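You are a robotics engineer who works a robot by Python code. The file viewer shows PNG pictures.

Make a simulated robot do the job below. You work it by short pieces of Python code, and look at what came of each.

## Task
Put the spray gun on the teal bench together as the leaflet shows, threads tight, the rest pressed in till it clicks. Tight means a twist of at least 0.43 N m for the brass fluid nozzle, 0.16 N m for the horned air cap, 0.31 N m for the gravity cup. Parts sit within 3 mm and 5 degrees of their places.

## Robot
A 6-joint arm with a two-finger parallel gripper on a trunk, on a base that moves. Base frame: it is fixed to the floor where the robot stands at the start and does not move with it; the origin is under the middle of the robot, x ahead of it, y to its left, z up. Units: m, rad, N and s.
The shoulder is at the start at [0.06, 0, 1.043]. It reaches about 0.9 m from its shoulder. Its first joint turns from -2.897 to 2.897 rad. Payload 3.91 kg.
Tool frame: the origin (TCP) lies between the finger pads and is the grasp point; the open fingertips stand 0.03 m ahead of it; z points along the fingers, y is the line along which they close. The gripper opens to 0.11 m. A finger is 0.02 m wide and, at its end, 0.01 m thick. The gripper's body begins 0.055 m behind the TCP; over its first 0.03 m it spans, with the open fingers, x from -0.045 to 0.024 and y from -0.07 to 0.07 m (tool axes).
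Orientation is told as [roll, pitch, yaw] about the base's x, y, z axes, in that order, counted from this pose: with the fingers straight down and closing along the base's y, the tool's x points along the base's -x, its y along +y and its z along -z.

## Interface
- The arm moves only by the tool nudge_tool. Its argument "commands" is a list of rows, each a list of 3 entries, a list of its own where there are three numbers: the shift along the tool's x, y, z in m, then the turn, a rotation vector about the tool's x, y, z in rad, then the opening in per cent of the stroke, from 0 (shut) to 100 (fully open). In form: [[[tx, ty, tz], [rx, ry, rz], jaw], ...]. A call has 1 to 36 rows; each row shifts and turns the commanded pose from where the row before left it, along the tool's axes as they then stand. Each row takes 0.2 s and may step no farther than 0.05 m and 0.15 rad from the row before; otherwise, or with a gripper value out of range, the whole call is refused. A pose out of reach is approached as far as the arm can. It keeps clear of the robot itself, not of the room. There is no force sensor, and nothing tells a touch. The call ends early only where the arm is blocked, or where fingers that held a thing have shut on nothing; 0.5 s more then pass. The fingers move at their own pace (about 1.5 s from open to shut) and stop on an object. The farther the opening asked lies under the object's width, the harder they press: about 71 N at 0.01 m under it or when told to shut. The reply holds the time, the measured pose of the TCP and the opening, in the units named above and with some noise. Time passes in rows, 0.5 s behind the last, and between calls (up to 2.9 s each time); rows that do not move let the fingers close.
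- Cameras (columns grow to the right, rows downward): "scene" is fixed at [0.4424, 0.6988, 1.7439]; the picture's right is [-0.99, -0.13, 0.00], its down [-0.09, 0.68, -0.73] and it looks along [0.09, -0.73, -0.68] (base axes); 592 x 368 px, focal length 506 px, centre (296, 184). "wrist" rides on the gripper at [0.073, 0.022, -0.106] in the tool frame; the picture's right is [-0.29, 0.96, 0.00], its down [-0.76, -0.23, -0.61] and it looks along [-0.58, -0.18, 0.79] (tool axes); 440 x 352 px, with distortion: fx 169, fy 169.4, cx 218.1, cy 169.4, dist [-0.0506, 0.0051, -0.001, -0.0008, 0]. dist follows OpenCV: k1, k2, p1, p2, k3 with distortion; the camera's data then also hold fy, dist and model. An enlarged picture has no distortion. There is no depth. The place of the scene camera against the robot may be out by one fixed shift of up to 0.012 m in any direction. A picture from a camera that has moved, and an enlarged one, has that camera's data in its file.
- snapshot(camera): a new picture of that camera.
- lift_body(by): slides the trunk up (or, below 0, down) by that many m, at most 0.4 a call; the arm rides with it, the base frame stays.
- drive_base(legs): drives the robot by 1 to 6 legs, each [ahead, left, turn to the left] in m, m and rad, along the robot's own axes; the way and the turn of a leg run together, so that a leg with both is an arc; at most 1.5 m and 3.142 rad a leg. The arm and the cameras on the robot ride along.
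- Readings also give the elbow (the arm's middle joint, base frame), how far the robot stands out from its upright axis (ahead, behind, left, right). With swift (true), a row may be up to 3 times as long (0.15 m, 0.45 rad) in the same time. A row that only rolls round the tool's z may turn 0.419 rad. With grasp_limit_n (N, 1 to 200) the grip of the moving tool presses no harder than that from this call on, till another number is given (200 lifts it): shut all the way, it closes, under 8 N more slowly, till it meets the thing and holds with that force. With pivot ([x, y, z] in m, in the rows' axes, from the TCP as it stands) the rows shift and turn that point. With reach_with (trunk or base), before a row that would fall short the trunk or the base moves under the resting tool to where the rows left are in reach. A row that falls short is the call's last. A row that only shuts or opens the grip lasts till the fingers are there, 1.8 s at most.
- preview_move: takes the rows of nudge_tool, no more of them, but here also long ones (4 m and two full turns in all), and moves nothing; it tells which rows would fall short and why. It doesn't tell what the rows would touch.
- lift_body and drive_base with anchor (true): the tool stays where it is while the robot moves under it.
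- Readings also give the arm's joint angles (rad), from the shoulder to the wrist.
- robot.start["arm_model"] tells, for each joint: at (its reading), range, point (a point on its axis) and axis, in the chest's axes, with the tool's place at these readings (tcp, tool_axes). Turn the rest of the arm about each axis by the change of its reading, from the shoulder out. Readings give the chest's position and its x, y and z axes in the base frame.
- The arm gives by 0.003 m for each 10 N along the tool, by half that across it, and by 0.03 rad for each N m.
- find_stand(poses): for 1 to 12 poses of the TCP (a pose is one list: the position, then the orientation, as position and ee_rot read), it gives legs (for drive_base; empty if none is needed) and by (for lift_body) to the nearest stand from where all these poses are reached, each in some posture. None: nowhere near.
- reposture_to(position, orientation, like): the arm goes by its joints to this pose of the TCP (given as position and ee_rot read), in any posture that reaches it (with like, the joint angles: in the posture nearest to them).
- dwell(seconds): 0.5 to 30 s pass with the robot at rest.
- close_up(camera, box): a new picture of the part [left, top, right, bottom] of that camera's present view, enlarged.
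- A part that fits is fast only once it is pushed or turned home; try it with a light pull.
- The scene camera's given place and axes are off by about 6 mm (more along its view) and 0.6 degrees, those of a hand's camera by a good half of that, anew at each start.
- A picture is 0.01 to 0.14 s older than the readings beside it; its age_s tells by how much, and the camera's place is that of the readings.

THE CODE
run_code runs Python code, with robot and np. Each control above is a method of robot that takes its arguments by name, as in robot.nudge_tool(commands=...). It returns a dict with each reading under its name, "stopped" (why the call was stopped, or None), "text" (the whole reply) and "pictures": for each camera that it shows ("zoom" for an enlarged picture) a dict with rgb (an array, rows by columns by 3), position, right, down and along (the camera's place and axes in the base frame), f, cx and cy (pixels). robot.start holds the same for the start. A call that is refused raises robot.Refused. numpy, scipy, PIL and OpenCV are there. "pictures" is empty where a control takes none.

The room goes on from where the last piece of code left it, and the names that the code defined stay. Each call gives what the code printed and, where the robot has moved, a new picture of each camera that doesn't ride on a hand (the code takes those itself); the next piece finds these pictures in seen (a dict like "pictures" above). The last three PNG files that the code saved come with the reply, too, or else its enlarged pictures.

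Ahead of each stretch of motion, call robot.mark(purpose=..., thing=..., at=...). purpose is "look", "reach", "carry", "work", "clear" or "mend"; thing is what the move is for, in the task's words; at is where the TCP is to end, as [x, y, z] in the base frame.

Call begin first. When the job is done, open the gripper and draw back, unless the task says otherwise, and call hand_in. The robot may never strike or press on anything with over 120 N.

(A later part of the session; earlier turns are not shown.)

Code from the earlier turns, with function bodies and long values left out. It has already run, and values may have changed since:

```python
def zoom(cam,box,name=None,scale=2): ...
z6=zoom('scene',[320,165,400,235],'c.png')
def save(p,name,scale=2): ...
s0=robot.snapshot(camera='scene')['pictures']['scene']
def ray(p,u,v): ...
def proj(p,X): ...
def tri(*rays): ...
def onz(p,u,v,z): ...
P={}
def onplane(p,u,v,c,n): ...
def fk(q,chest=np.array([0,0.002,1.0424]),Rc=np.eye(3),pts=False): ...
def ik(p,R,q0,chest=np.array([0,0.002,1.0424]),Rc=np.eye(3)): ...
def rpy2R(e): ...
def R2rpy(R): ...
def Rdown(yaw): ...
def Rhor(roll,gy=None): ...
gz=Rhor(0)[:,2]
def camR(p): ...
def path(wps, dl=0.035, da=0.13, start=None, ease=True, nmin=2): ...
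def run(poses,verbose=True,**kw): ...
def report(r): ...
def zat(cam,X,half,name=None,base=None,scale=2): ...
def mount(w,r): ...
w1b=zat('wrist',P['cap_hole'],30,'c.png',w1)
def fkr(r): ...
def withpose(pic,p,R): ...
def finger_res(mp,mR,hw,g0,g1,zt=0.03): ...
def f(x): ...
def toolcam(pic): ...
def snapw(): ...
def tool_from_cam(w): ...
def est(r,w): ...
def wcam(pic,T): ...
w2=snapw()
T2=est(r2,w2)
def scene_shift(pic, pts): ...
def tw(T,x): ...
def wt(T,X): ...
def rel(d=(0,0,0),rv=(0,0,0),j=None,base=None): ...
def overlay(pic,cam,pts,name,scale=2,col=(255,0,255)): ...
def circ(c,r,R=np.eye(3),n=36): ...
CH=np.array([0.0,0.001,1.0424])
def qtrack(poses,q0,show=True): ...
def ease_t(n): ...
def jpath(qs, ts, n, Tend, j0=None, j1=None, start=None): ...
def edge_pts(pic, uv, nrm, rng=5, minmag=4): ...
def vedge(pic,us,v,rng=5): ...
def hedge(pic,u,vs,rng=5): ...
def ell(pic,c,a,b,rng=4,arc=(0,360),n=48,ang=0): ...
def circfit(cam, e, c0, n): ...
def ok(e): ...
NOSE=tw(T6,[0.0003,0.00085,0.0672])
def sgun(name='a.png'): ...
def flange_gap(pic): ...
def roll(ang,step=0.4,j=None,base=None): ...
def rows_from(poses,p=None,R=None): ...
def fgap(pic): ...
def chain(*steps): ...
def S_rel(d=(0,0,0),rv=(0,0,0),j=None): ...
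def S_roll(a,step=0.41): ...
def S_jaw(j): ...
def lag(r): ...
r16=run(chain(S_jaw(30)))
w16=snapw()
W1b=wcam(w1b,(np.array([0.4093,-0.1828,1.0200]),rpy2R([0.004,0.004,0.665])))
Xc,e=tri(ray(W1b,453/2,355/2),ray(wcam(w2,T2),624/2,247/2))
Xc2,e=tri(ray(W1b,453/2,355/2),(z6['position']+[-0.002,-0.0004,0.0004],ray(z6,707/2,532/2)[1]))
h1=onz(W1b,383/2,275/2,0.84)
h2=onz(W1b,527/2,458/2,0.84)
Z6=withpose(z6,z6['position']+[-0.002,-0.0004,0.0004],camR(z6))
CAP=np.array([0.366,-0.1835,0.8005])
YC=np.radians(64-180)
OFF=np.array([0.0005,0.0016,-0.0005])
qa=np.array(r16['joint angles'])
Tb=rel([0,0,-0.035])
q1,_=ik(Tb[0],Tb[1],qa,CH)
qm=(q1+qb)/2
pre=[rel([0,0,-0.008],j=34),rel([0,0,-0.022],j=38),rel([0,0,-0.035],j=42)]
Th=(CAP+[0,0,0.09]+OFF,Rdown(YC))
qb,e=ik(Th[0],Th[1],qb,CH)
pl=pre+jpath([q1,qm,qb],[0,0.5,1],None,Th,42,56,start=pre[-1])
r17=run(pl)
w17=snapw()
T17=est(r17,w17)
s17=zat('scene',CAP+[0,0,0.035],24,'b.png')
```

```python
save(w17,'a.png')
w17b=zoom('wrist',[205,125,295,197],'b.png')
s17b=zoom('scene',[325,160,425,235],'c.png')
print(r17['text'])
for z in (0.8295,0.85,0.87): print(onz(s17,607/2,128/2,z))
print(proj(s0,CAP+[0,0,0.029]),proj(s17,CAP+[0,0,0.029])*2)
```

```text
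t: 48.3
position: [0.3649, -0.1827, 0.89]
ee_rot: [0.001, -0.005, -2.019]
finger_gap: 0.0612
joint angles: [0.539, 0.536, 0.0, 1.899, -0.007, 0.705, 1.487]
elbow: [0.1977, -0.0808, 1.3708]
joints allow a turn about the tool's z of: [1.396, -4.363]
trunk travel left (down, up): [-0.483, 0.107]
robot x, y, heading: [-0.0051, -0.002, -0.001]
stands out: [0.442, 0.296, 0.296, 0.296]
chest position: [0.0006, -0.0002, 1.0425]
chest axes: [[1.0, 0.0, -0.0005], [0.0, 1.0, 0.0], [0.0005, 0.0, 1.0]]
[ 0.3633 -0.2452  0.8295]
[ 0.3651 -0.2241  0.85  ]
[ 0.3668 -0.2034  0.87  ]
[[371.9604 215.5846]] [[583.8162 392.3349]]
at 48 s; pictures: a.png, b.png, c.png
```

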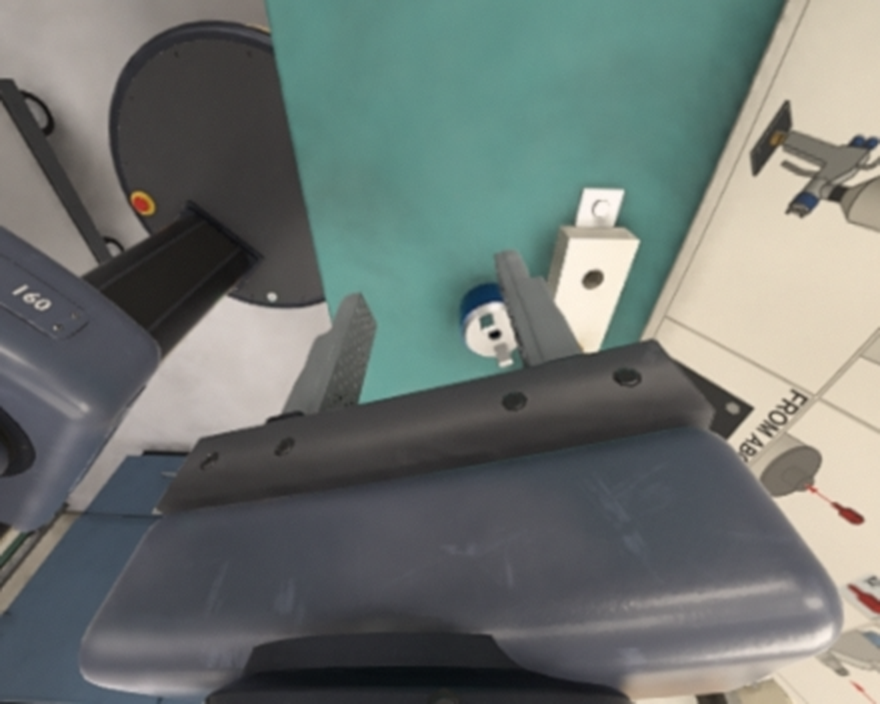

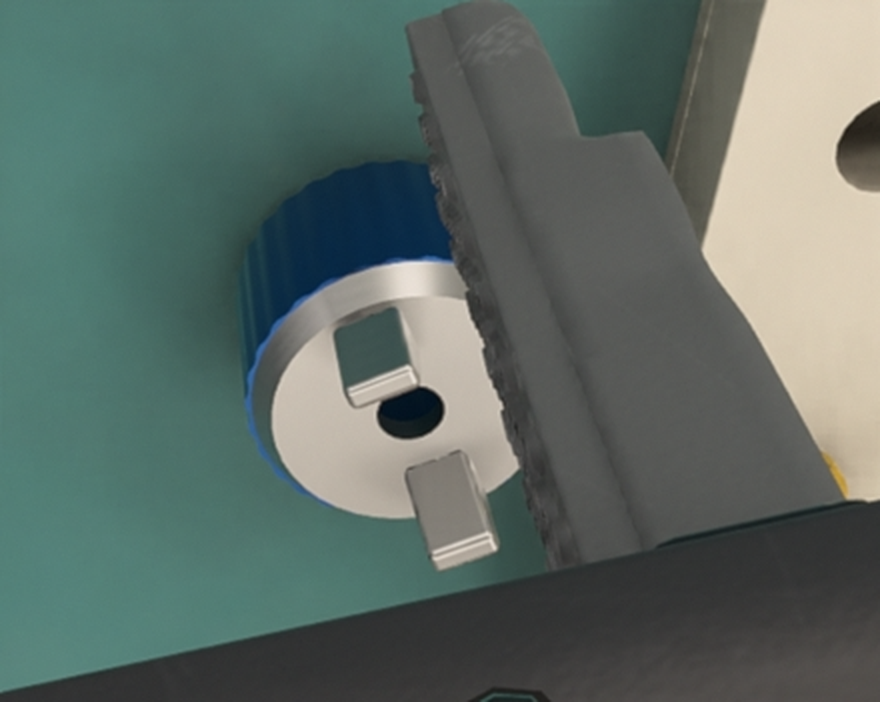

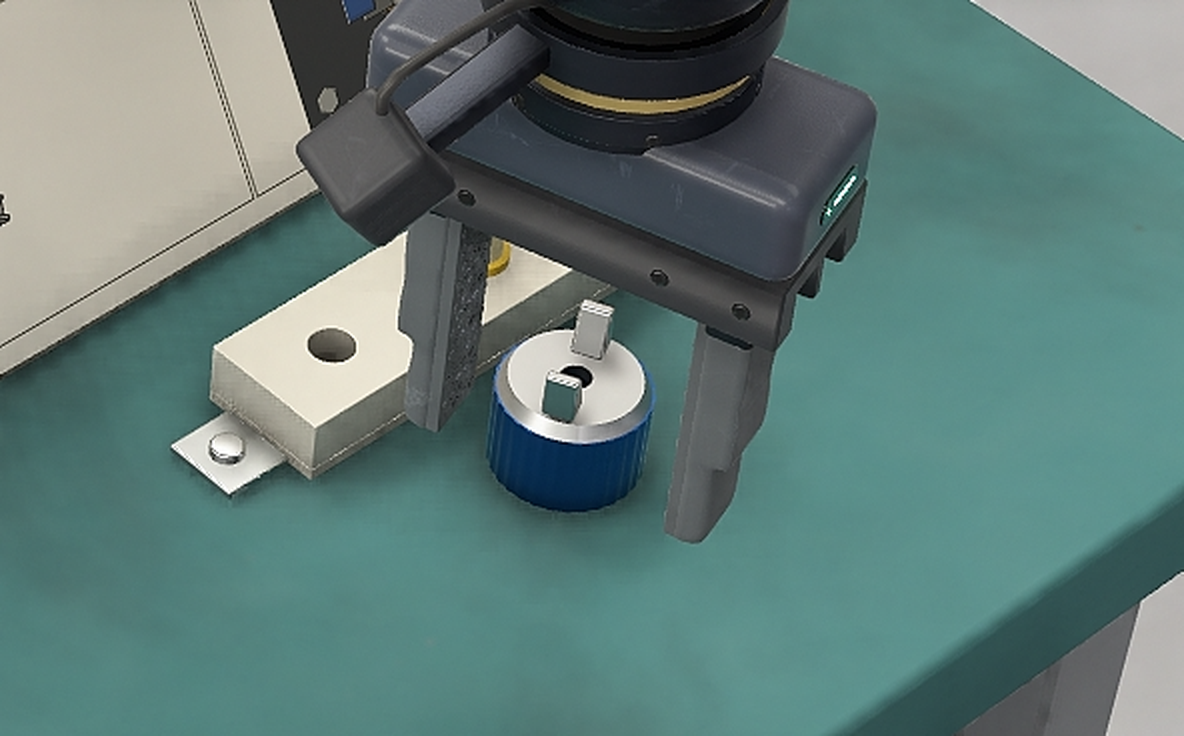

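```python
sh=scene_shift(s17,[((388,215),tw(T17,[0.0097,0.0311,0.03])),((744,372),tw(T17,[0.0097,-0.0311,0.03]))]); print(sh*1000)
S17=withpose(s17,s17['position']+sh.mean(0),camR(s17)); W17=wcam(w17b,T17)
Xc,e=tri(ray(S17,607/2,128/2),ray(W17,411/2,412/2)); print(Xc,e)
h1,e1=tri(ray(S17,586/2,130/2),ray(W17,383/2,386/2)); h2,e2=tri(ray(S17,640/2,19/2),ray(W17,465/2,549/2)); print(h1,h2,e1,e2)
HA=np.arctan2(*(h1-h2)[1::-1]); print(np.degrees(HA))
CAP=np.array([Xc[0],Xc[1],0.8005])
if abs(Xc[2]-0.8295)<0.004:
    robot.mark(purpose='reach',thing='horned air cap',at=[CAP[0],CAP[1],0.838])
    OFF=np.array([0.001,0.0016,-0.0005])
    pl=path([(CAP+[0,0,0.083]+OFF,Rdown(HA-np.pi/2),54)],da=0.14)
    r18=run(pl)
    w18=snapw(); T18=est(r18,w18)
    w18a=zat('wrist',CAP+[0,0,0.03],36,'a.png',w18)
    s18=zat('scene',CAP+[0,0,0.035],24,'b.png')
```

```text
[[-3.3283  0.198  -0.041 ]
 [-2.5795 -0.0081  0.2959]]
[ 0.3606 -0.245   0.8295] [np.float64(0.0003468089139280928), np.float64(0.00034680891392790004)]
[ 0.3652 -0.2302  0.8429] [ 0.3566 -0.259   0.8415] [np.float64(0.00031593733928644266), np.float64(0.00031593733928636834)] [np.float64(0.0006162882722158914), np.float64(0.0006162882722158883)]
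73.49333291703861
t 51.5 pos [ 0.3602 -0.2438  0.885 ] gap 0.0612 err(tool) mm [ 1.2052 -0.8081 -2.    ] rot [ 0.001   0.003  -0.0031] q [0.682, 0.609, 0.0, 1.792, -0.003, 0.742, -0.394]
   read [-1.3852 -0.4323  2.    ] [ 0.001   0.003  -0.0031]
   fk [-0.1469 -2.5057  1.7077] [ 0.0006  0.0029 -0.0025]
   cam [-0.4203 -2.2108  2.022 ] [ 0.0019  0.003  -0.0037]
at 51 s; pictures: scene, a.png, b.png
```

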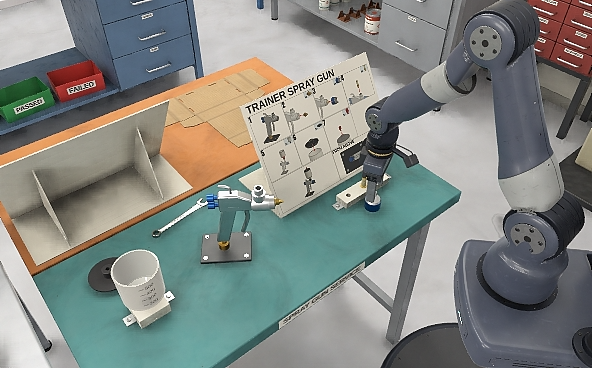

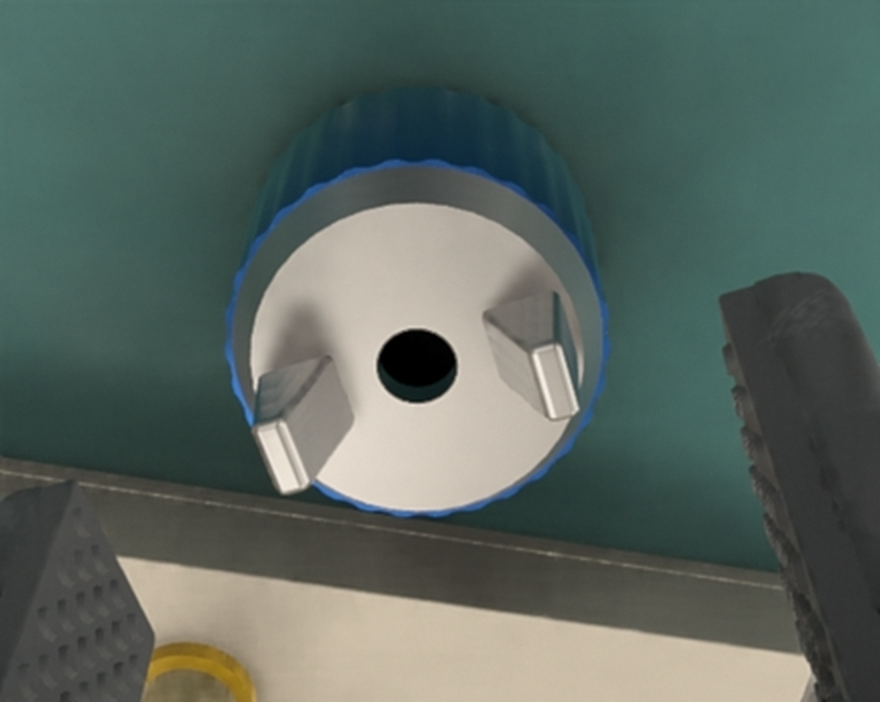

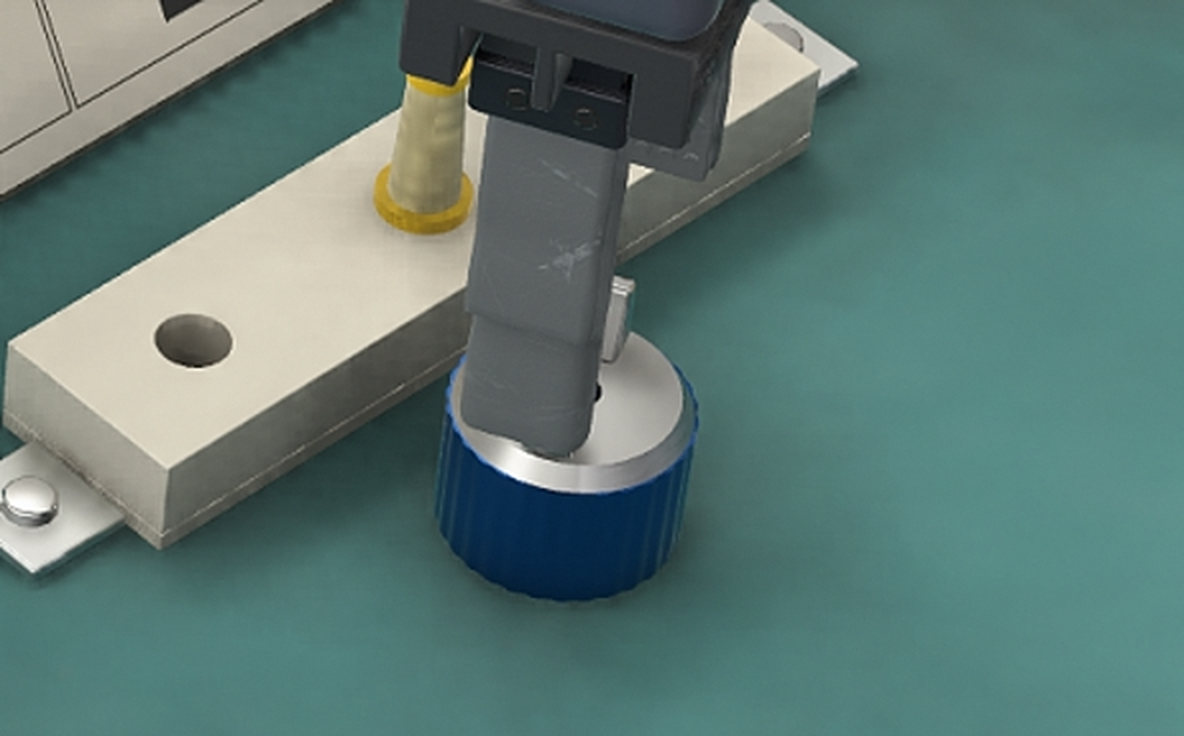

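```python
e=ell(w18a,(417,358),167,155,3,n=90)
for z in (0.0535,0.0555,0.0575): print([x*1000 for x in circfit(toolcam(w18a),e,[0,0,z],[0,0,1])])
c,_,_=circfit(toolcam(w18a),e,[0,0,0.0555],[0,0,1])
ha=[onz(toolcam(w18a),u/2,v/2,0.043) for u,v in[(280,457),(555,381)]]; print(ha,np.degrees(np.arctan2(*(ha[1]-ha[0])[1::-1])))
if np.linalg.norm(c[:2])<0.004:
    r19=run(path([rel([c[0],c[1],0.048],j=48)],dl=0.016))
    w19=snapw(); T19=est(r19,w19)
    w19a=zoom('wrist',[165,115,270,199],'a.png')
    s19=zat('scene',CAP+[0,0,0.035],24,'b.png')
```

```text
[array([ 0.5025, -0.1144, 53.5   ]), np.float64(17.56218976232553), np.float64(0.0286988346358992)]
[array([-0.4104, -0.4219, 55.5   ]), np.float64(17.78394907662741), np.float64(0.02910588088820068)]
[array([-1.3232, -0.7293, 57.5   ]), np.float64(18.00570850584594), np.float64(0.029513284671971868)]
[array([-0.0001, -0.0149,  0.043 ]), array([-0.0002,  0.0141,  0.043 ])] 90.01916845078627
t 53.0 pos [ 0.3616 -0.2461  0.8365] gap 0.054 err(tool) mm [-0.3802 -2.1937 -1.5   ] rot [ 0.001   0.005  -0.0051] q [0.684, 0.728, 0.0, 1.798, -0.005, 0.618, -0.394]
   read [-0.2588 -2.2113  1.5   ] [ 0.001   0.005  -0.0051]
   fk [-0.243  -3.2677  2.2364] [ 0.001   0.0043 -0.0023]
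   cam [-0.6943 -2.102   2.0859] [ 0.002   0.0049 -0.0012]
at 53 s; pictures: scene, a.png, b.png
```

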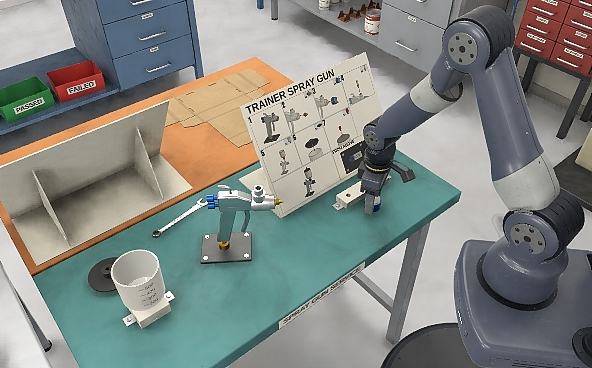

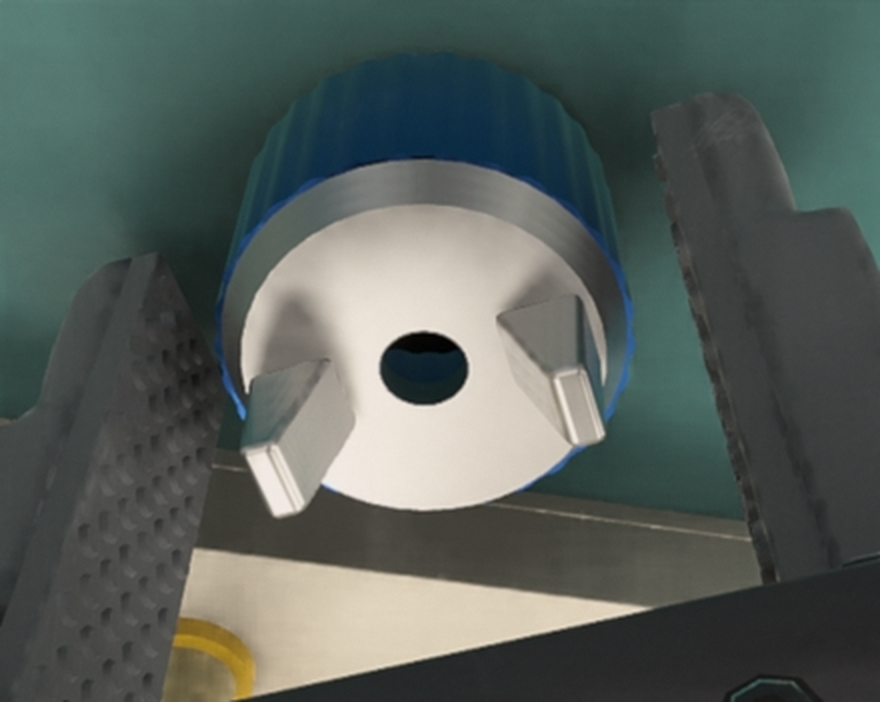

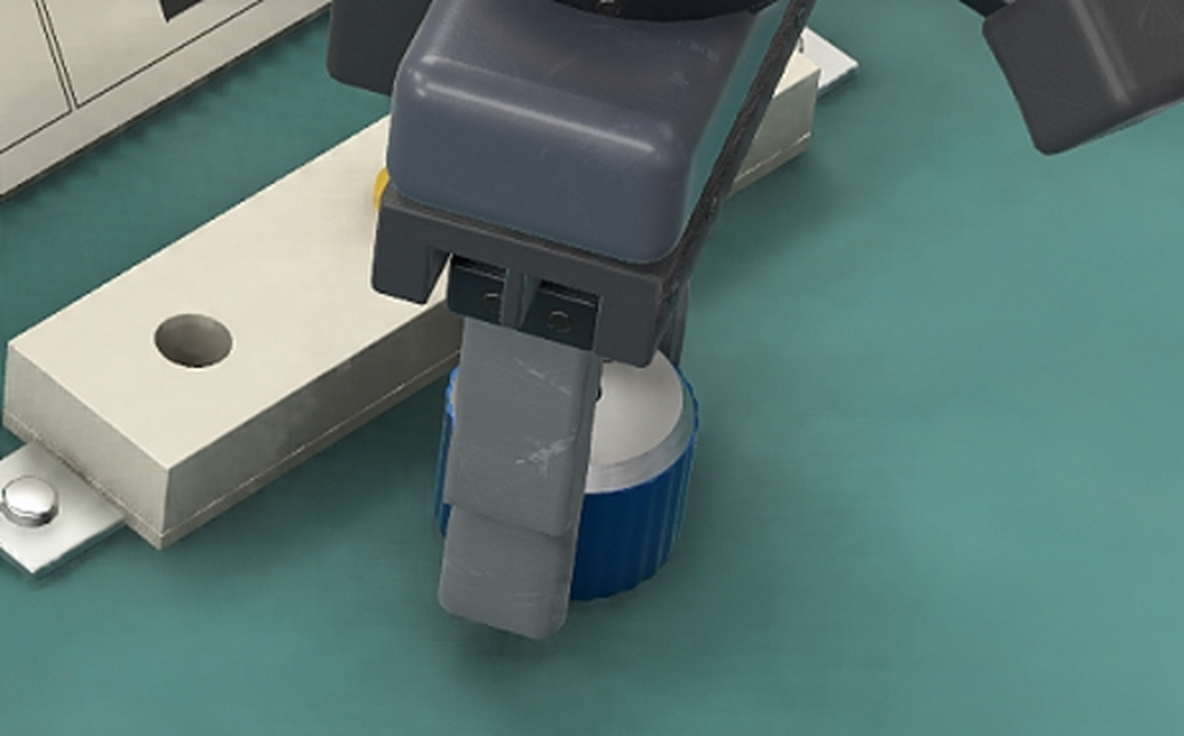

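```python
e=ell(w19a,(424,357),183,153,3,n=90)
for z in (0.006,0.0075,0.009): print([x*1000 for x in circfit(toolcam(w19a),e,[0,0,z],[0,0,1])])
r20=run(chain(S_jaw(0)),grasp_limit_n=35)
w20a=zoom('wrist',[165,115,270,199],'a.png')
qa=np.array(r20['joint angles'])
ROLLC=-np.pi/2+0.10
OFFH=np.array([0.0008,0.0017,-0.0004])
Tpre=(NOSE+OFFH-(0.0365+0.020+0.018)*gz,Rhor(ROLLC))
pre=[rel([0,0,-0.006]),rel([0,0,-0.02]),rel([0,0,-0.04])]
q1,_=ik(pre[-1][0],pre[-1][1],qa,CH)
qb,e=ik(Tpre[0],Tpre[1],[0.5,0.9,0,2,2.4,1.4,-1.4],CH); print(qb,e)
qm=(q1+qb)/2; qm[0]=0.63; qm[1]=0.58; qm[3]=1.96; qm[5]=0.64
pl=pre+jpath([q1,qm,qb],[0,0.5,1],None,Tpre,start=pre[-1])
Q=qtrack(pl,qa)
print(robot.preview_move(commands=rows_from(pl))['text'])
```

```text
[array([1.917 , 0.7017, 6.    ]), np.float64(17.400181377505124), np.float64(0.03168775464069268)]
[array([0.9582, 0.3833, 7.5   ]), np.float64(17.635568244030974), np.float64(0.03208303916108629)]
[array([-0.0006,  0.065 ,  9.    ]), np.float64(17.870954574759228), np.float64(0.03247655162081156)]
t 54.1 pos [ 0.3613 -0.246   0.8367] gap 0.0409 err(tool) mm [-0.0641 -2.183  -1.7   ] rot [-0.002  -0.002  -0.0051] q [0.688, 0.726, 0.0, 1.801, 0.003, 0.613, -0.405]
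[ 0.4922  0.9212  0.      2.0737  2.44    1.4584 -1.377 ] 1.8931681033970987e-11
[ 0.362 -0.244  0.841] [ 0.68  0.72  1.8  -0.    0.62 -0.39] dq 0.01 e 0.0 cam [ 0.3  -0.2   0.95] wr [ 0.36 -0.24  1.05]
[ 0.362 -0.244  0.855] [ 0.68  0.68  1.8  -0.    0.66 -0.39] dq 0.04 e 0.0 cam [ 0.3  -0.2   0.96] wr [ 0.36 -0.24  1.06]
[ 0.362 -0.244  0.875] [ 0.68  0.63  1.8  -0.    0.71 -0.39] dq 0.05 e 0.0 cam [ 0.3  -0.2   0.98] wr [ 0.36 -0.24  1.08]
[ 0.367 -0.237  0.876] [ 0.68  0.62  1.8   0.06  0.7  -0.42] dq 0.06 e 0.0 cam [ 0.3  -0.19  0.98] wr [ 0.36 -0.24  1.08]
[ 0.379 -0.225  0.88 ] [ 0.68  0.61  1.82  0.19  0.67 -0.47] dq 0.13 e 0.0 cam [ 0.31 -0.18  0.98] wr [ 0.36 -0.24  1.08]
[ 0.395 -0.21   0.887] [ 0.67  0.59  1.85  0.37  0.63 -0.54] dq 0.18 e 0.0 cam [ 0.32 -0.17  0.98] wr [ 0.35 -0.23  1.09]
[ 0.41  -0.196  0.894] [ 0.67  0.57  1.88  0.56  0.6  -0.62] dq 0.19 e 0.0 cam [ 0.33 -0.15  0.98] wr [ 0.35 -0.22  1.09]
[ 0.423 -0.182  0.901] [ 0.66  0.56  1.9   0.75  0.58 -0.7 ] dq 0.2 e 0.0 cam [ 0.34 -0.14  0.99] wr [ 0.34 -0.22  1.09]
[ 0.435 -0.167  0.906] [ 0.65  0.56  1.93  0.95  0.59 -0.78] dq 0.2 e 0.0 cam [ 0.34 -0.12  0.99] wr [ 0.34 -0.21  1.08]
[ 0.445 -0.149  0.909] [ 0.64  0.57  1.95  1.14  0.62 -0.85] dq 0.19 e 0.0 cam [ 0.35 -0.11  0.99] wr [ 0.34 -0.2   1.07]
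[ 0.455 -0.131  0.911] [ 0.62  0.59  1.97  1.32  0.67 -0.92] dq 0.17 e 0.0 cam [ 0.36 -0.1   0.99] wr [ 0.33 -0.2   1.06]
[ 0.465 -0.113  0.914] [ 0.61  0.62  1.99  1.47  0.74 -0.99] dq 0.16 e 0.0 cam [ 0.37 -0.08  0.99] wr [ 0.33 -0.19  1.05]
[ 0.475 -0.098  0.918] [ 0.59  0.66  2.    1.62  0.83 -1.05] dq 0.15 e 0.0 cam [ 0.37 -0.07  0.99] wr [ 0.33 -0.18  1.04]
[ 0.486 -0.086  0.924] [ 0.58  0.69  2.02  1.77  0.92 -1.1 ] dq 0.14 e 0.0 cam [ 0.38 -0.06  0.99] wr [ 0.33 -0.18  1.02]
[ 0.496 -0.078  0.93 ] [ 0.56  0.74  2.03  1.9   1.02 -1.16] dq 0.14 e 0.0 cam [ 0.38 -0.06  0.99] wr [ 0.33 -0.17  1.01]
[ 0.505 -0.076  0.936] [ 0.54  0.78  2.04  2.04  1.13 -1.22] dq 0.14 e 0.0 cam [ 0.39 -0.05  0.99] wr [ 0.33 -0.16  0.99]
[ 0.512 -0.078  0.942] [ 0.53  0.83  2.05  2.18  1.24 -1.27] dq 0.14 e 0.0 cam [ 0.39 -0.05  0.99] wr [ 0.32 -0.15  0.98]
[ 0.516 -0.085  0.947] [ 0.51  0.88  2.06  2.31  1.35 -1.33] dq 0.14 e 0.0 cam [ 0.4  -0.05  0.99] wr [ 0.32 -0.15  0.96]
[ 0.517 -0.092  0.949] [ 0.5   0.91  2.07  2.4   1.42 -1.36] dq 0.09 e 0.0 cam [ 0.4  -0.05  0.98] wr [ 0.32 -0.14  0.95]
[ 0.517 -0.096  0.95 ] [ 0.49  0.92  2.07  2.44  1.46 -1.38] dq 0.04 e 0.0 cam [ 0.4  -0.05  0.98] wr [ 0.32 -0.14  0.95]
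every row is in reach
at 54 s; pictures: scene, a.png
```

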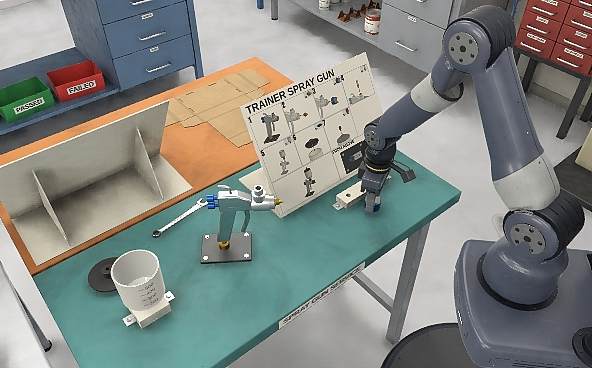

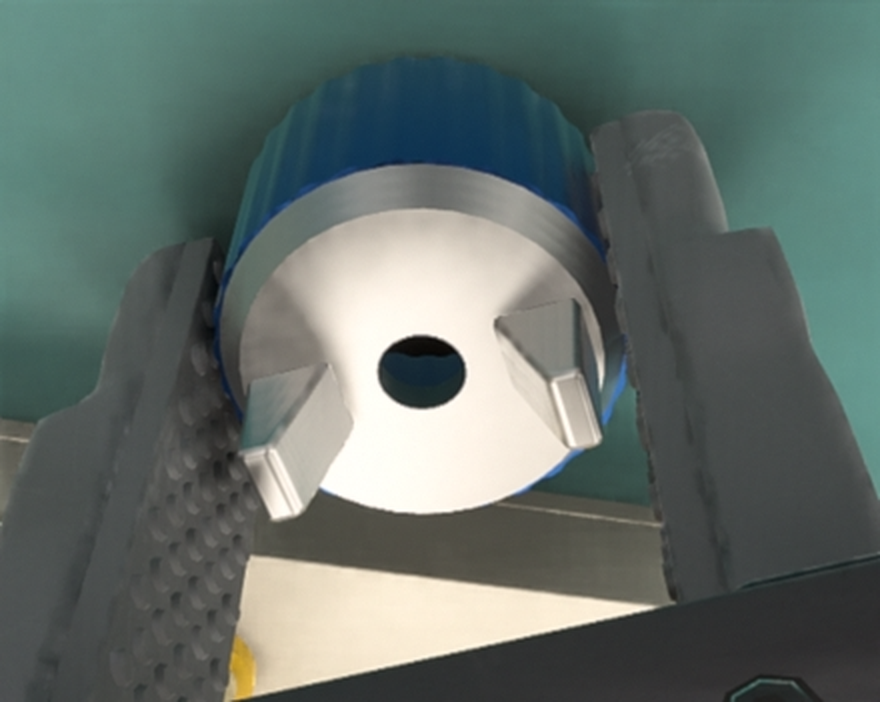

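```python
robot.mark(purpose='carry',thing='horned air cap',at=(NOSE-0.03*gz).tolist())
r21=run(pl)
w21=snapw(); T21=est(r21,w21)
w21a=zoom('wrist',[165,95,270,179],'a.png')
w21b=zat('wrist',NOSE,29,'b.png',w21)
s21=zoom('scene',[255,183,313,219],'c.png')
```

```text
t 58.5 pos [ 0.5147 -0.097   0.951 ] gap 0.0409 err(tool) mm [-0.6492  1.3773 -2.8652] rot [ 0.0029  0.0016 -0.007 ] q [0.499, 0.915, 0.0, 2.077, 2.431, 1.452, -1.379]
   read [-2.6468 -1.3482  1.3056] [ 0.0029  0.0016 -0.007 ]
   fk [-0.6377 -2.4676  0.4552] [ 0.0057  0.0009 -0.0046]
   cam [-0.743  -2.8933  1.1423] [ 0.004   0.0023 -0.0062]
at 58 s; pictures: scene, a.png, b.png, c.png
```

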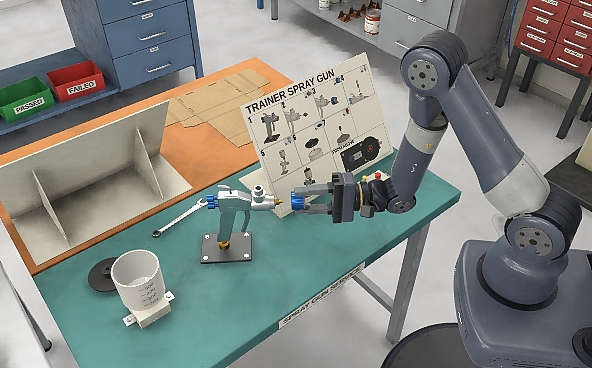

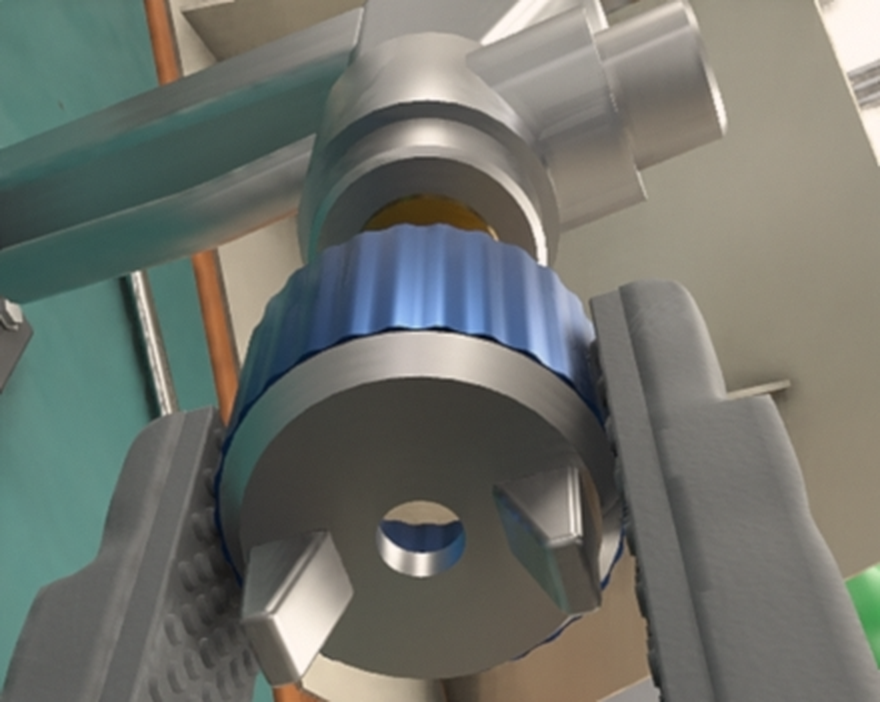

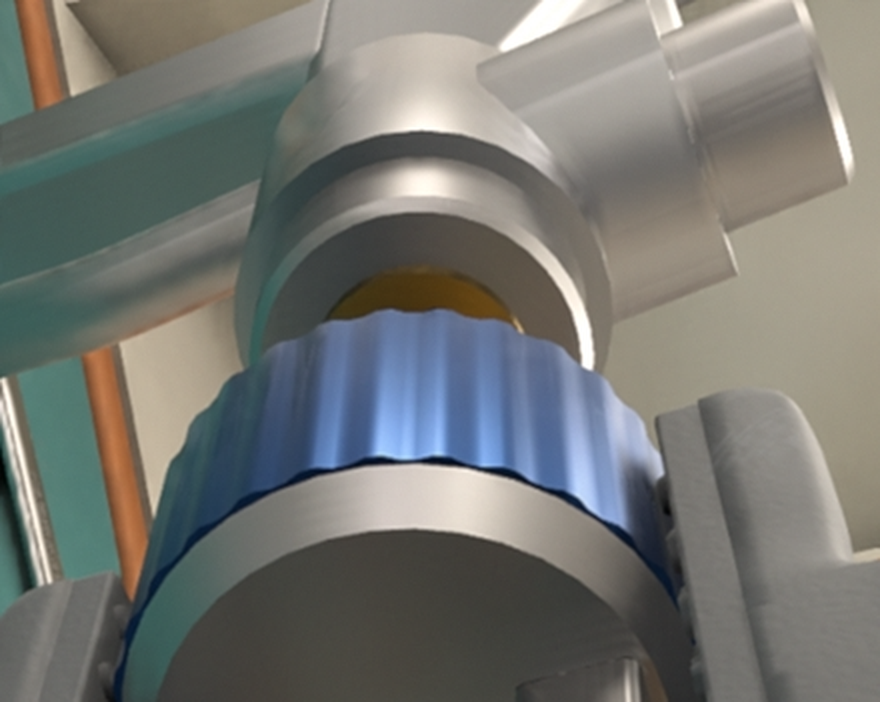

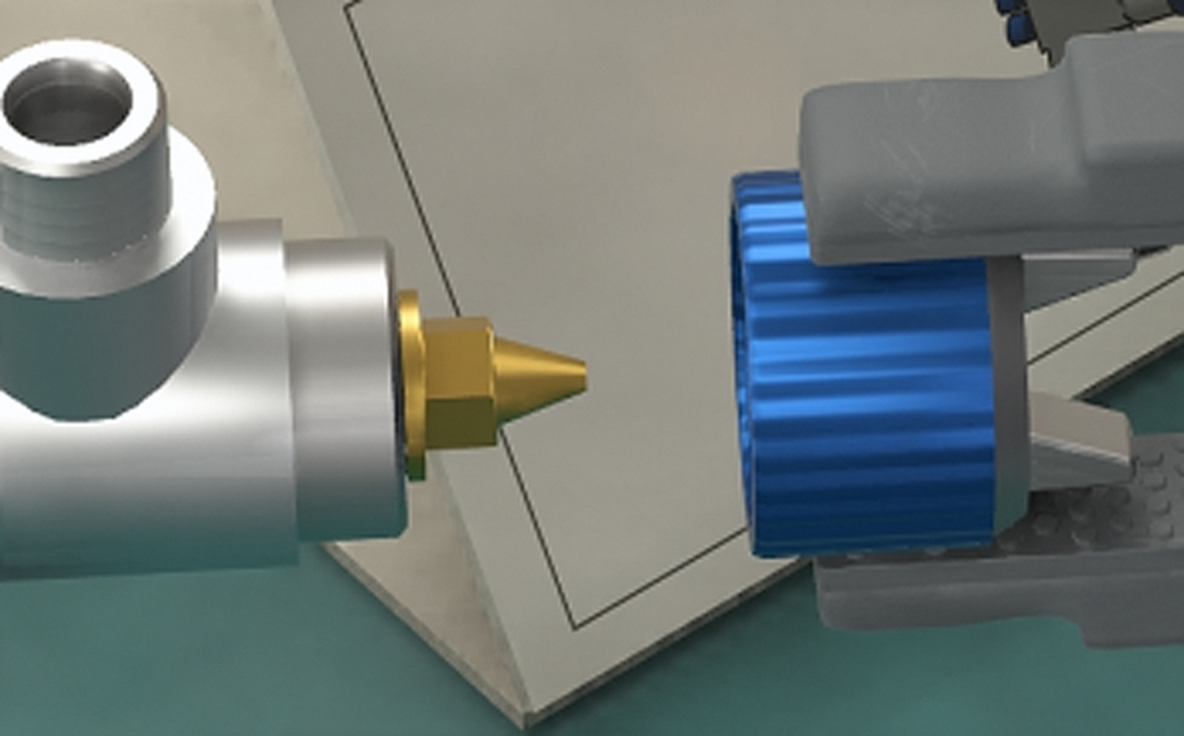

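```python
def circ_edges(pic,cam,c,r,R=np.eye(3),arc=(0,360),n=60,rng=4):
    a=np.radians(np.linspace(arc[0],arc[1],n,endpoint=False))
    f=lambda a:proj(cam,np.array(c)+r*(np.outer(np.cos(a),R[:,0])+np.outer(np.sin(a),R[:,1])))
    uv=f(a); t=f(a+0.01)-uv; nr=np.stack([t[:,1],-t[:,0]],1); nr/=np.linalg.norm(nr,axis=1)[:,None]
    return ok(edge_pts(pic,uv,nr,rng))
tc=toolcam(w21b)
e=circ_edges(w21b,tc,[0,0,0.0739],0.015,arc=(-55,95),rng=5)
print([x*1000 for x in circfit(tc,e,[0,0,0.0739],[0,0,1])])
e=circ_edges(w21a,toolcam(w21a),[0,0,0.0075],0.0177,arc=(-50,80),rng=5)
print([x*1000 for x in circfit(toolcam(w21a),e,[0,0,0.0072],[0,0,1])])
print(wt(T21,NOSE)*1000)
overlay(w21b,tc,np.r_[circ([0,0,0.0739],0.015),circ([0,0,0.0855],0.0185),circ([0,0,0.0371],0.021),circ([0,0,0.0072],0.0177)],'a.png',col=(255,0,0))
```

```text
[array([ 0.2344, -0.1148, 73.9   ]), np.float64(15.00330401056688), np.float64(0.012785372350999392)]
[array([0.9856, 0.1109, 7.2   ]), np.float64(17.461794316233156), np.float64(0.015014573426664485)]
[ 0.2396 -0.2869 75.1424]
at 58 s; pictures: a.png
```

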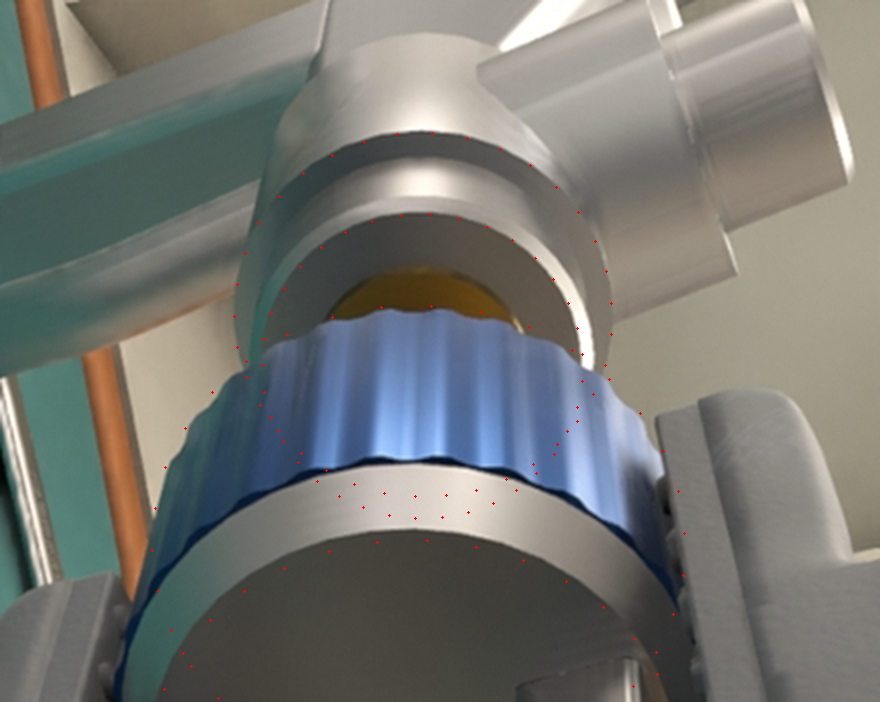

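```python
a=rel([-0.0002,-0.0001,0.0],[-0.002,0,0])
r22=run([rel([0,0,z],base=a) for z in (0.005,0.014,0.023,0.030,0.0345,0.0375,0.040,0.042)])
w22=snapw(); T22=est(r22,w22)
s22=sgun('a.png')
def cgap(pic):
    im=pic['rgb'].astype(float); out=[]
    for v in (75,100,130,180,230,270,290):
        y=(im[v-3:v+4,:,2]-im[v-3:v+4,:,1]).mean(0)/(im[v-3:v+4,:,2].mean(0)+20); thr=0.17
        i=np.argmax(y[90:]>thr)+90; x=i-1+(thr-y[i-1])/(y[i]-y[i-1]); out.append((x-(110+(v-66)*0.05))*0.1586)
    return np.round(out,2)
print(cgap(s22))
```

```text
t 60.3 pos [ 0.557  -0.09    0.9506] gap 0.0409 err(tool) mm [-2.2039  1.1714 -2.0222] rot [ 0.0059  0.0016 -0.007 ] q [0.417, 0.925, 0.0, 1.976, 2.503, 1.372, -1.333]
   read [-1.5141 -2.672   0.9415] [ 0.0059  0.0016 -0.007 ]
   fk [-1.2098 -2.3863  1.1069] [ 0.0072  0.0025 -0.0038]
   cam [-1.8587 -3.2627  0.4347] [ 0.0067  0.0036 -0.0064]
[7.66 7.68 7.67 7.68 7.68 7.72 7.89]
at 60 s; pictures: scene, a.png
```

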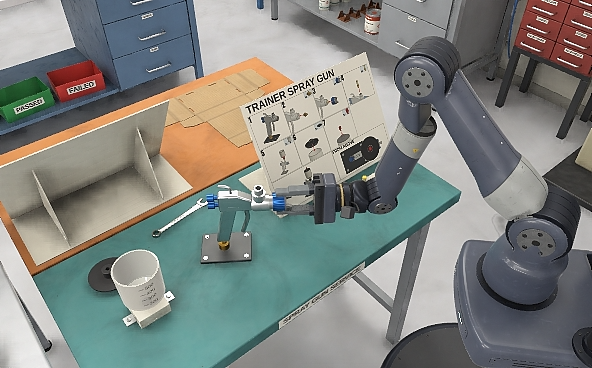

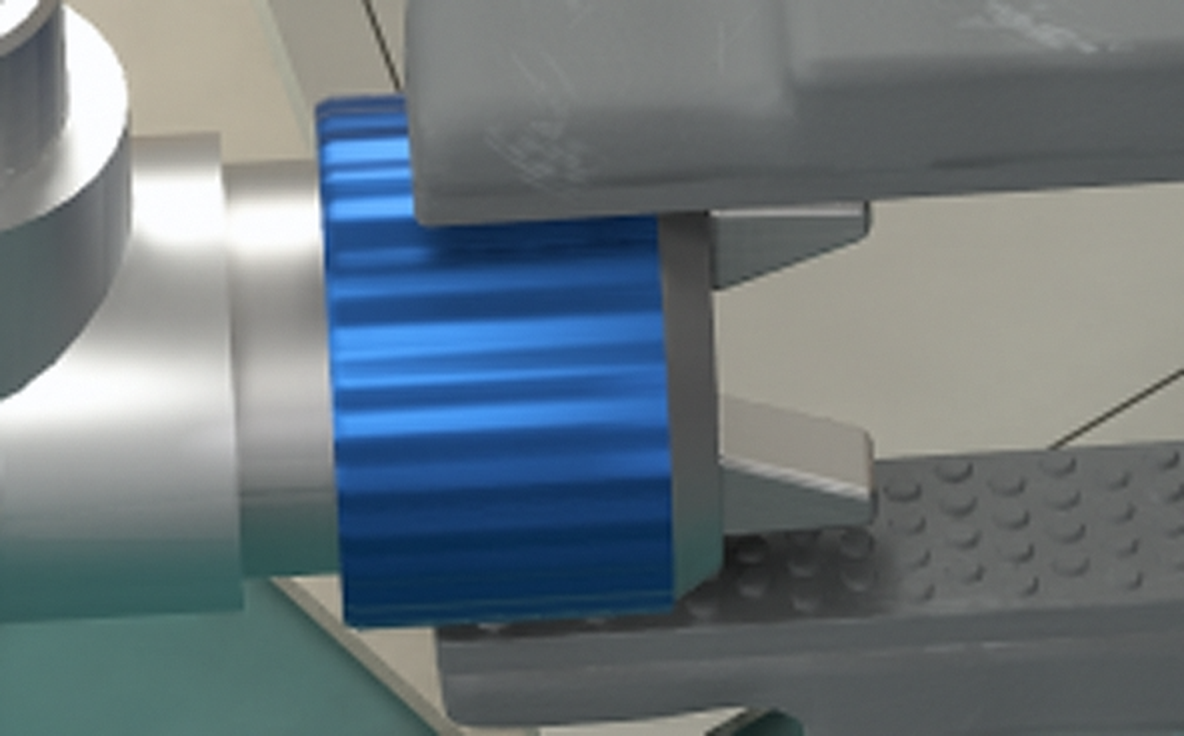

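```python
robot.mark(purpose='work',thing='horned air cap',at=(NOSE-0.026*gz).tolist())
r23=run([rel([0,0,z]) for z in (0.002,0.004,0.0055)])
s23=sgun('a.png'); print(cgap(s23)); T23=est(r23,snapw())
```

```text
t 61.2 pos [ 0.5592 -0.088   0.9511] gap 0.0409 err(tool) mm [-0.6492  1.5128 -4.9616] rot [ 0.0049  0.0016 -0.007 ] q [0.41, 0.93, 0.0, 1.967, 2.51, 1.367, -1.333]
[4.94 4.98 4.99 4.96 4.97 4.96 5.02]
   read [-4.7001 -1.7862  1.4306] [ 0.0049  0.0016 -0.007 ]
   fk [-3.9759 -2.6899  0.1699] [ 0.0072  0.0019 -0.0048]
   cam [-3.645  -3.0637  0.0878] [ 0.0076  0.0017 -0.0089]
at 61 s; pictures: scene, a.png
```

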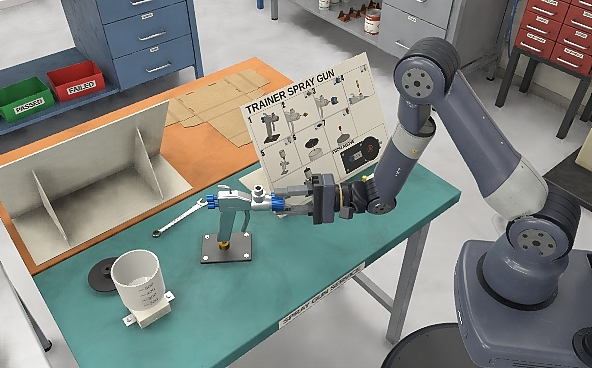

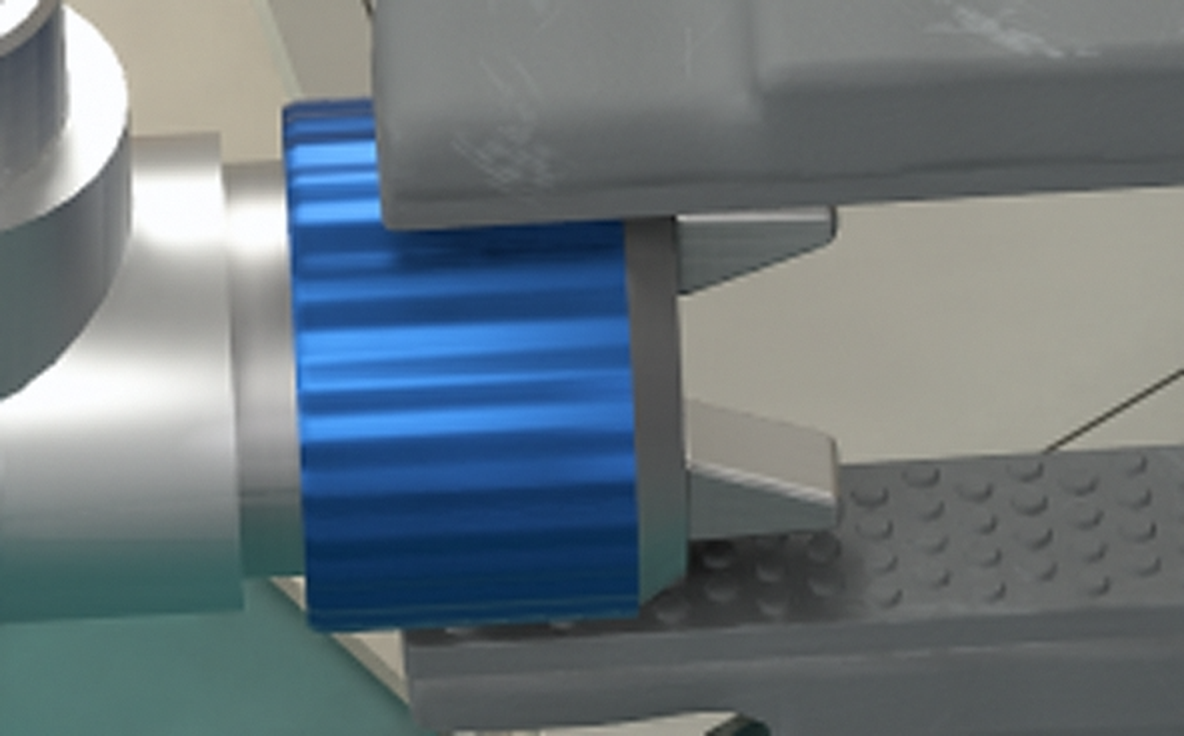

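```python
r24=run(roll(4.26,0.39)); ctot=4.26
s24=sgun('a.png'); print(cgap(s24)); T24=est(r24,snapw()); print(lag(r24))
w24a=zoom('wrist',[165,95,270,179],'b.png')
```

```text
t 63.9 pos [ 0.5603 -0.0881  0.9493] gap 0.0409 err(tool) mm [ 0.7252 -0.9243 -3.9083] rot [ 0.003   0.0035 -0.0034] q [0.405, 0.932, 0.0, 1.967, 2.52, 1.372, 2.925]
[3.92 3.93 3.94 3.92 3.85 3.92 3.97]
   read [-3.6001 -1.8862 -0.3694] [ 0.003   0.0035 -0.0034]
   fk [-2.8337 -1.9827  0.2113] [ 0.0003  0.0029 -0.0036]
   cam [-4.0986 -1.0537  0.1663] [ 0.0026  0.0051 -0.0039]
0.0036474950882585014
at 64 s; pictures: scene, a.png, b.png
```

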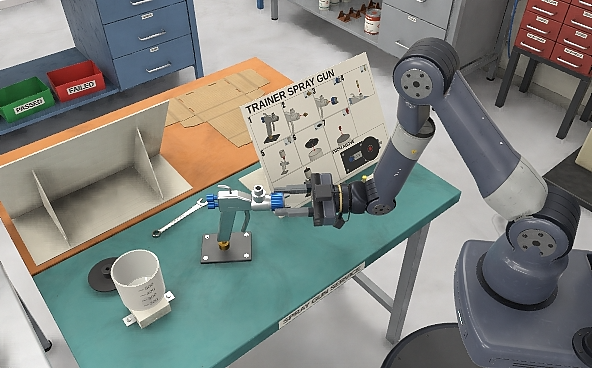

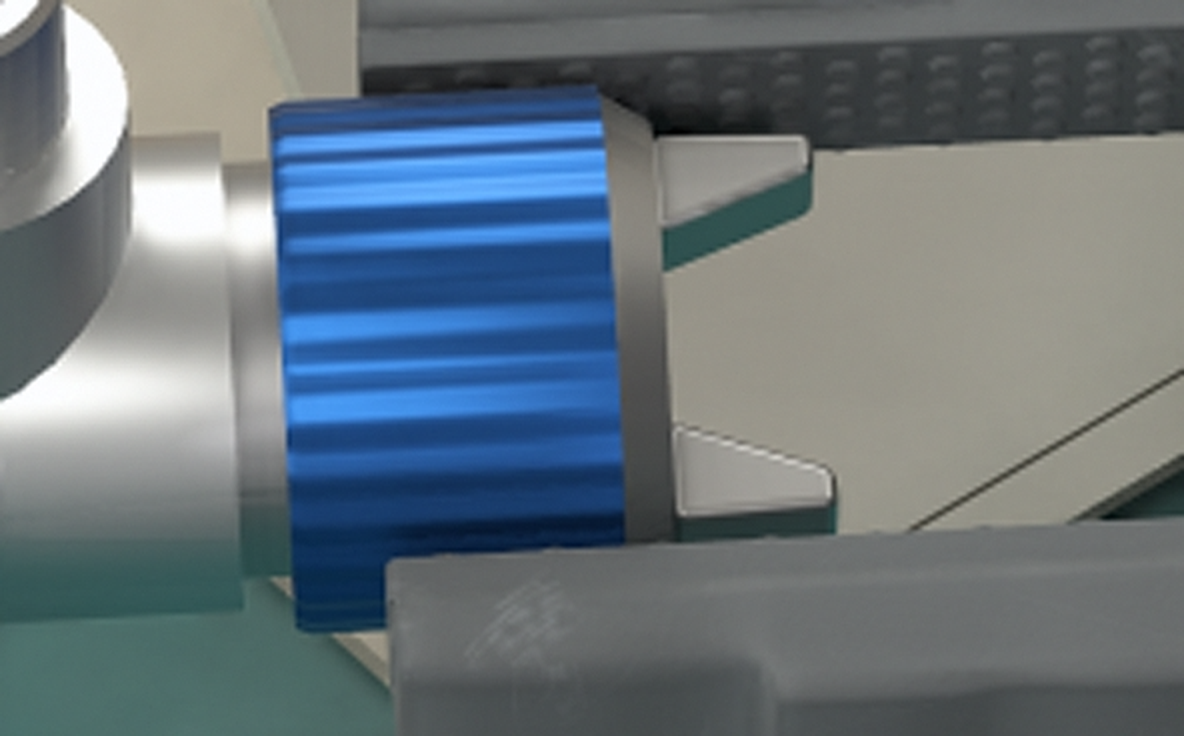

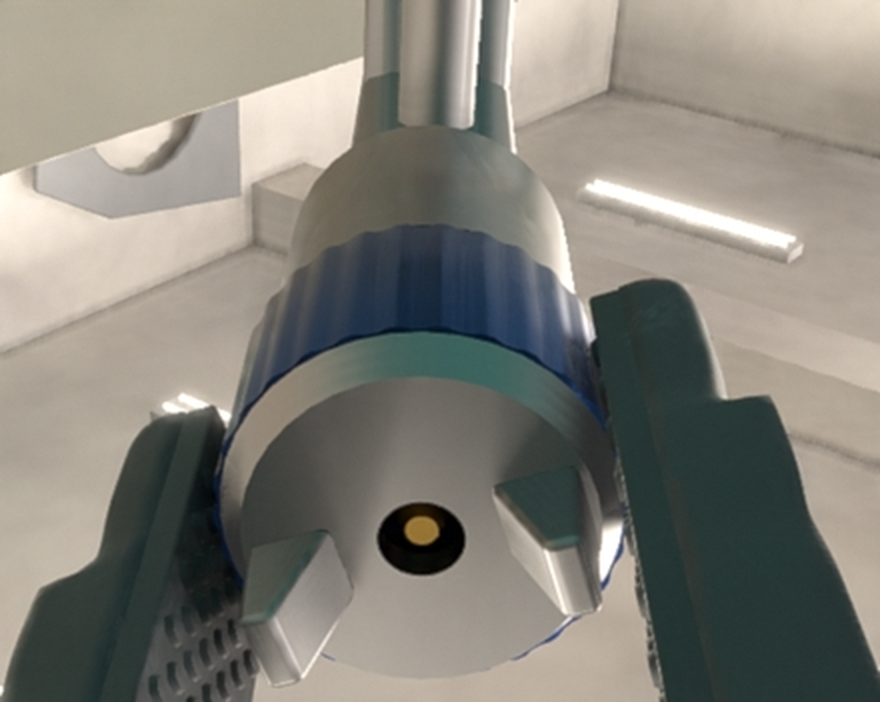

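```python
SW=5.86
r=run(chain(S_jaw(47),S_roll(-SW,0.419),S_jaw(0)),grasp_limit_n=16)
print(cgap(sgun(None)),lag(r))
r25=run(chain(S_rel([0,0,0.0013],[0,0,0.14]),S_roll(SW-0.14))); ctot+=SW
s25=sgun('a.png'); print(cgap(s25)); T25=est(r25,snapw()); print(lag(r25))
w25a=zoom('wrist',[165,95,270,179],'b.png')
```

```text
t 68.4 pos [ 0.5628 -0.0877  0.9484] gap 0.0414 err(tool) mm [ 1.1763 -1.319  -1.3809] rot [-0.0047  0.0073  0.0028] q [0.405, 0.93, 0.0, 1.96, 2.513, 1.361, -2.922]
[3.94 3.93 3.94 3.91 3.84 3.92 3.96] -0.002550147821715592
t 71.8 pos [ 0.5652 -0.0866  0.9493] gap 0.0414 err(tool) mm [ 0.5704 -0.4738 -0.106 ] rot [0.0012 0.0025 0.0026] q [0.4, 0.934, 0.0, 1.958, 2.527, 1.367, 2.932]
[2.55 2.53 2.51 2.46 2.39 2.47 2.57]
   read [ 0.0269 -0.6496 -0.372 ] [0.0012 0.0025 0.0026]
   fk [-0.4112 -2.4342  0.1569] [0.0031 0.0025 0.001 ]
   cam [-1.7988 -1.8031 -0.3033] [0.0035 0.0013 0.0011]
-0.0015554031906735543
at 72 s; pictures: scene, a.png, b.png
```

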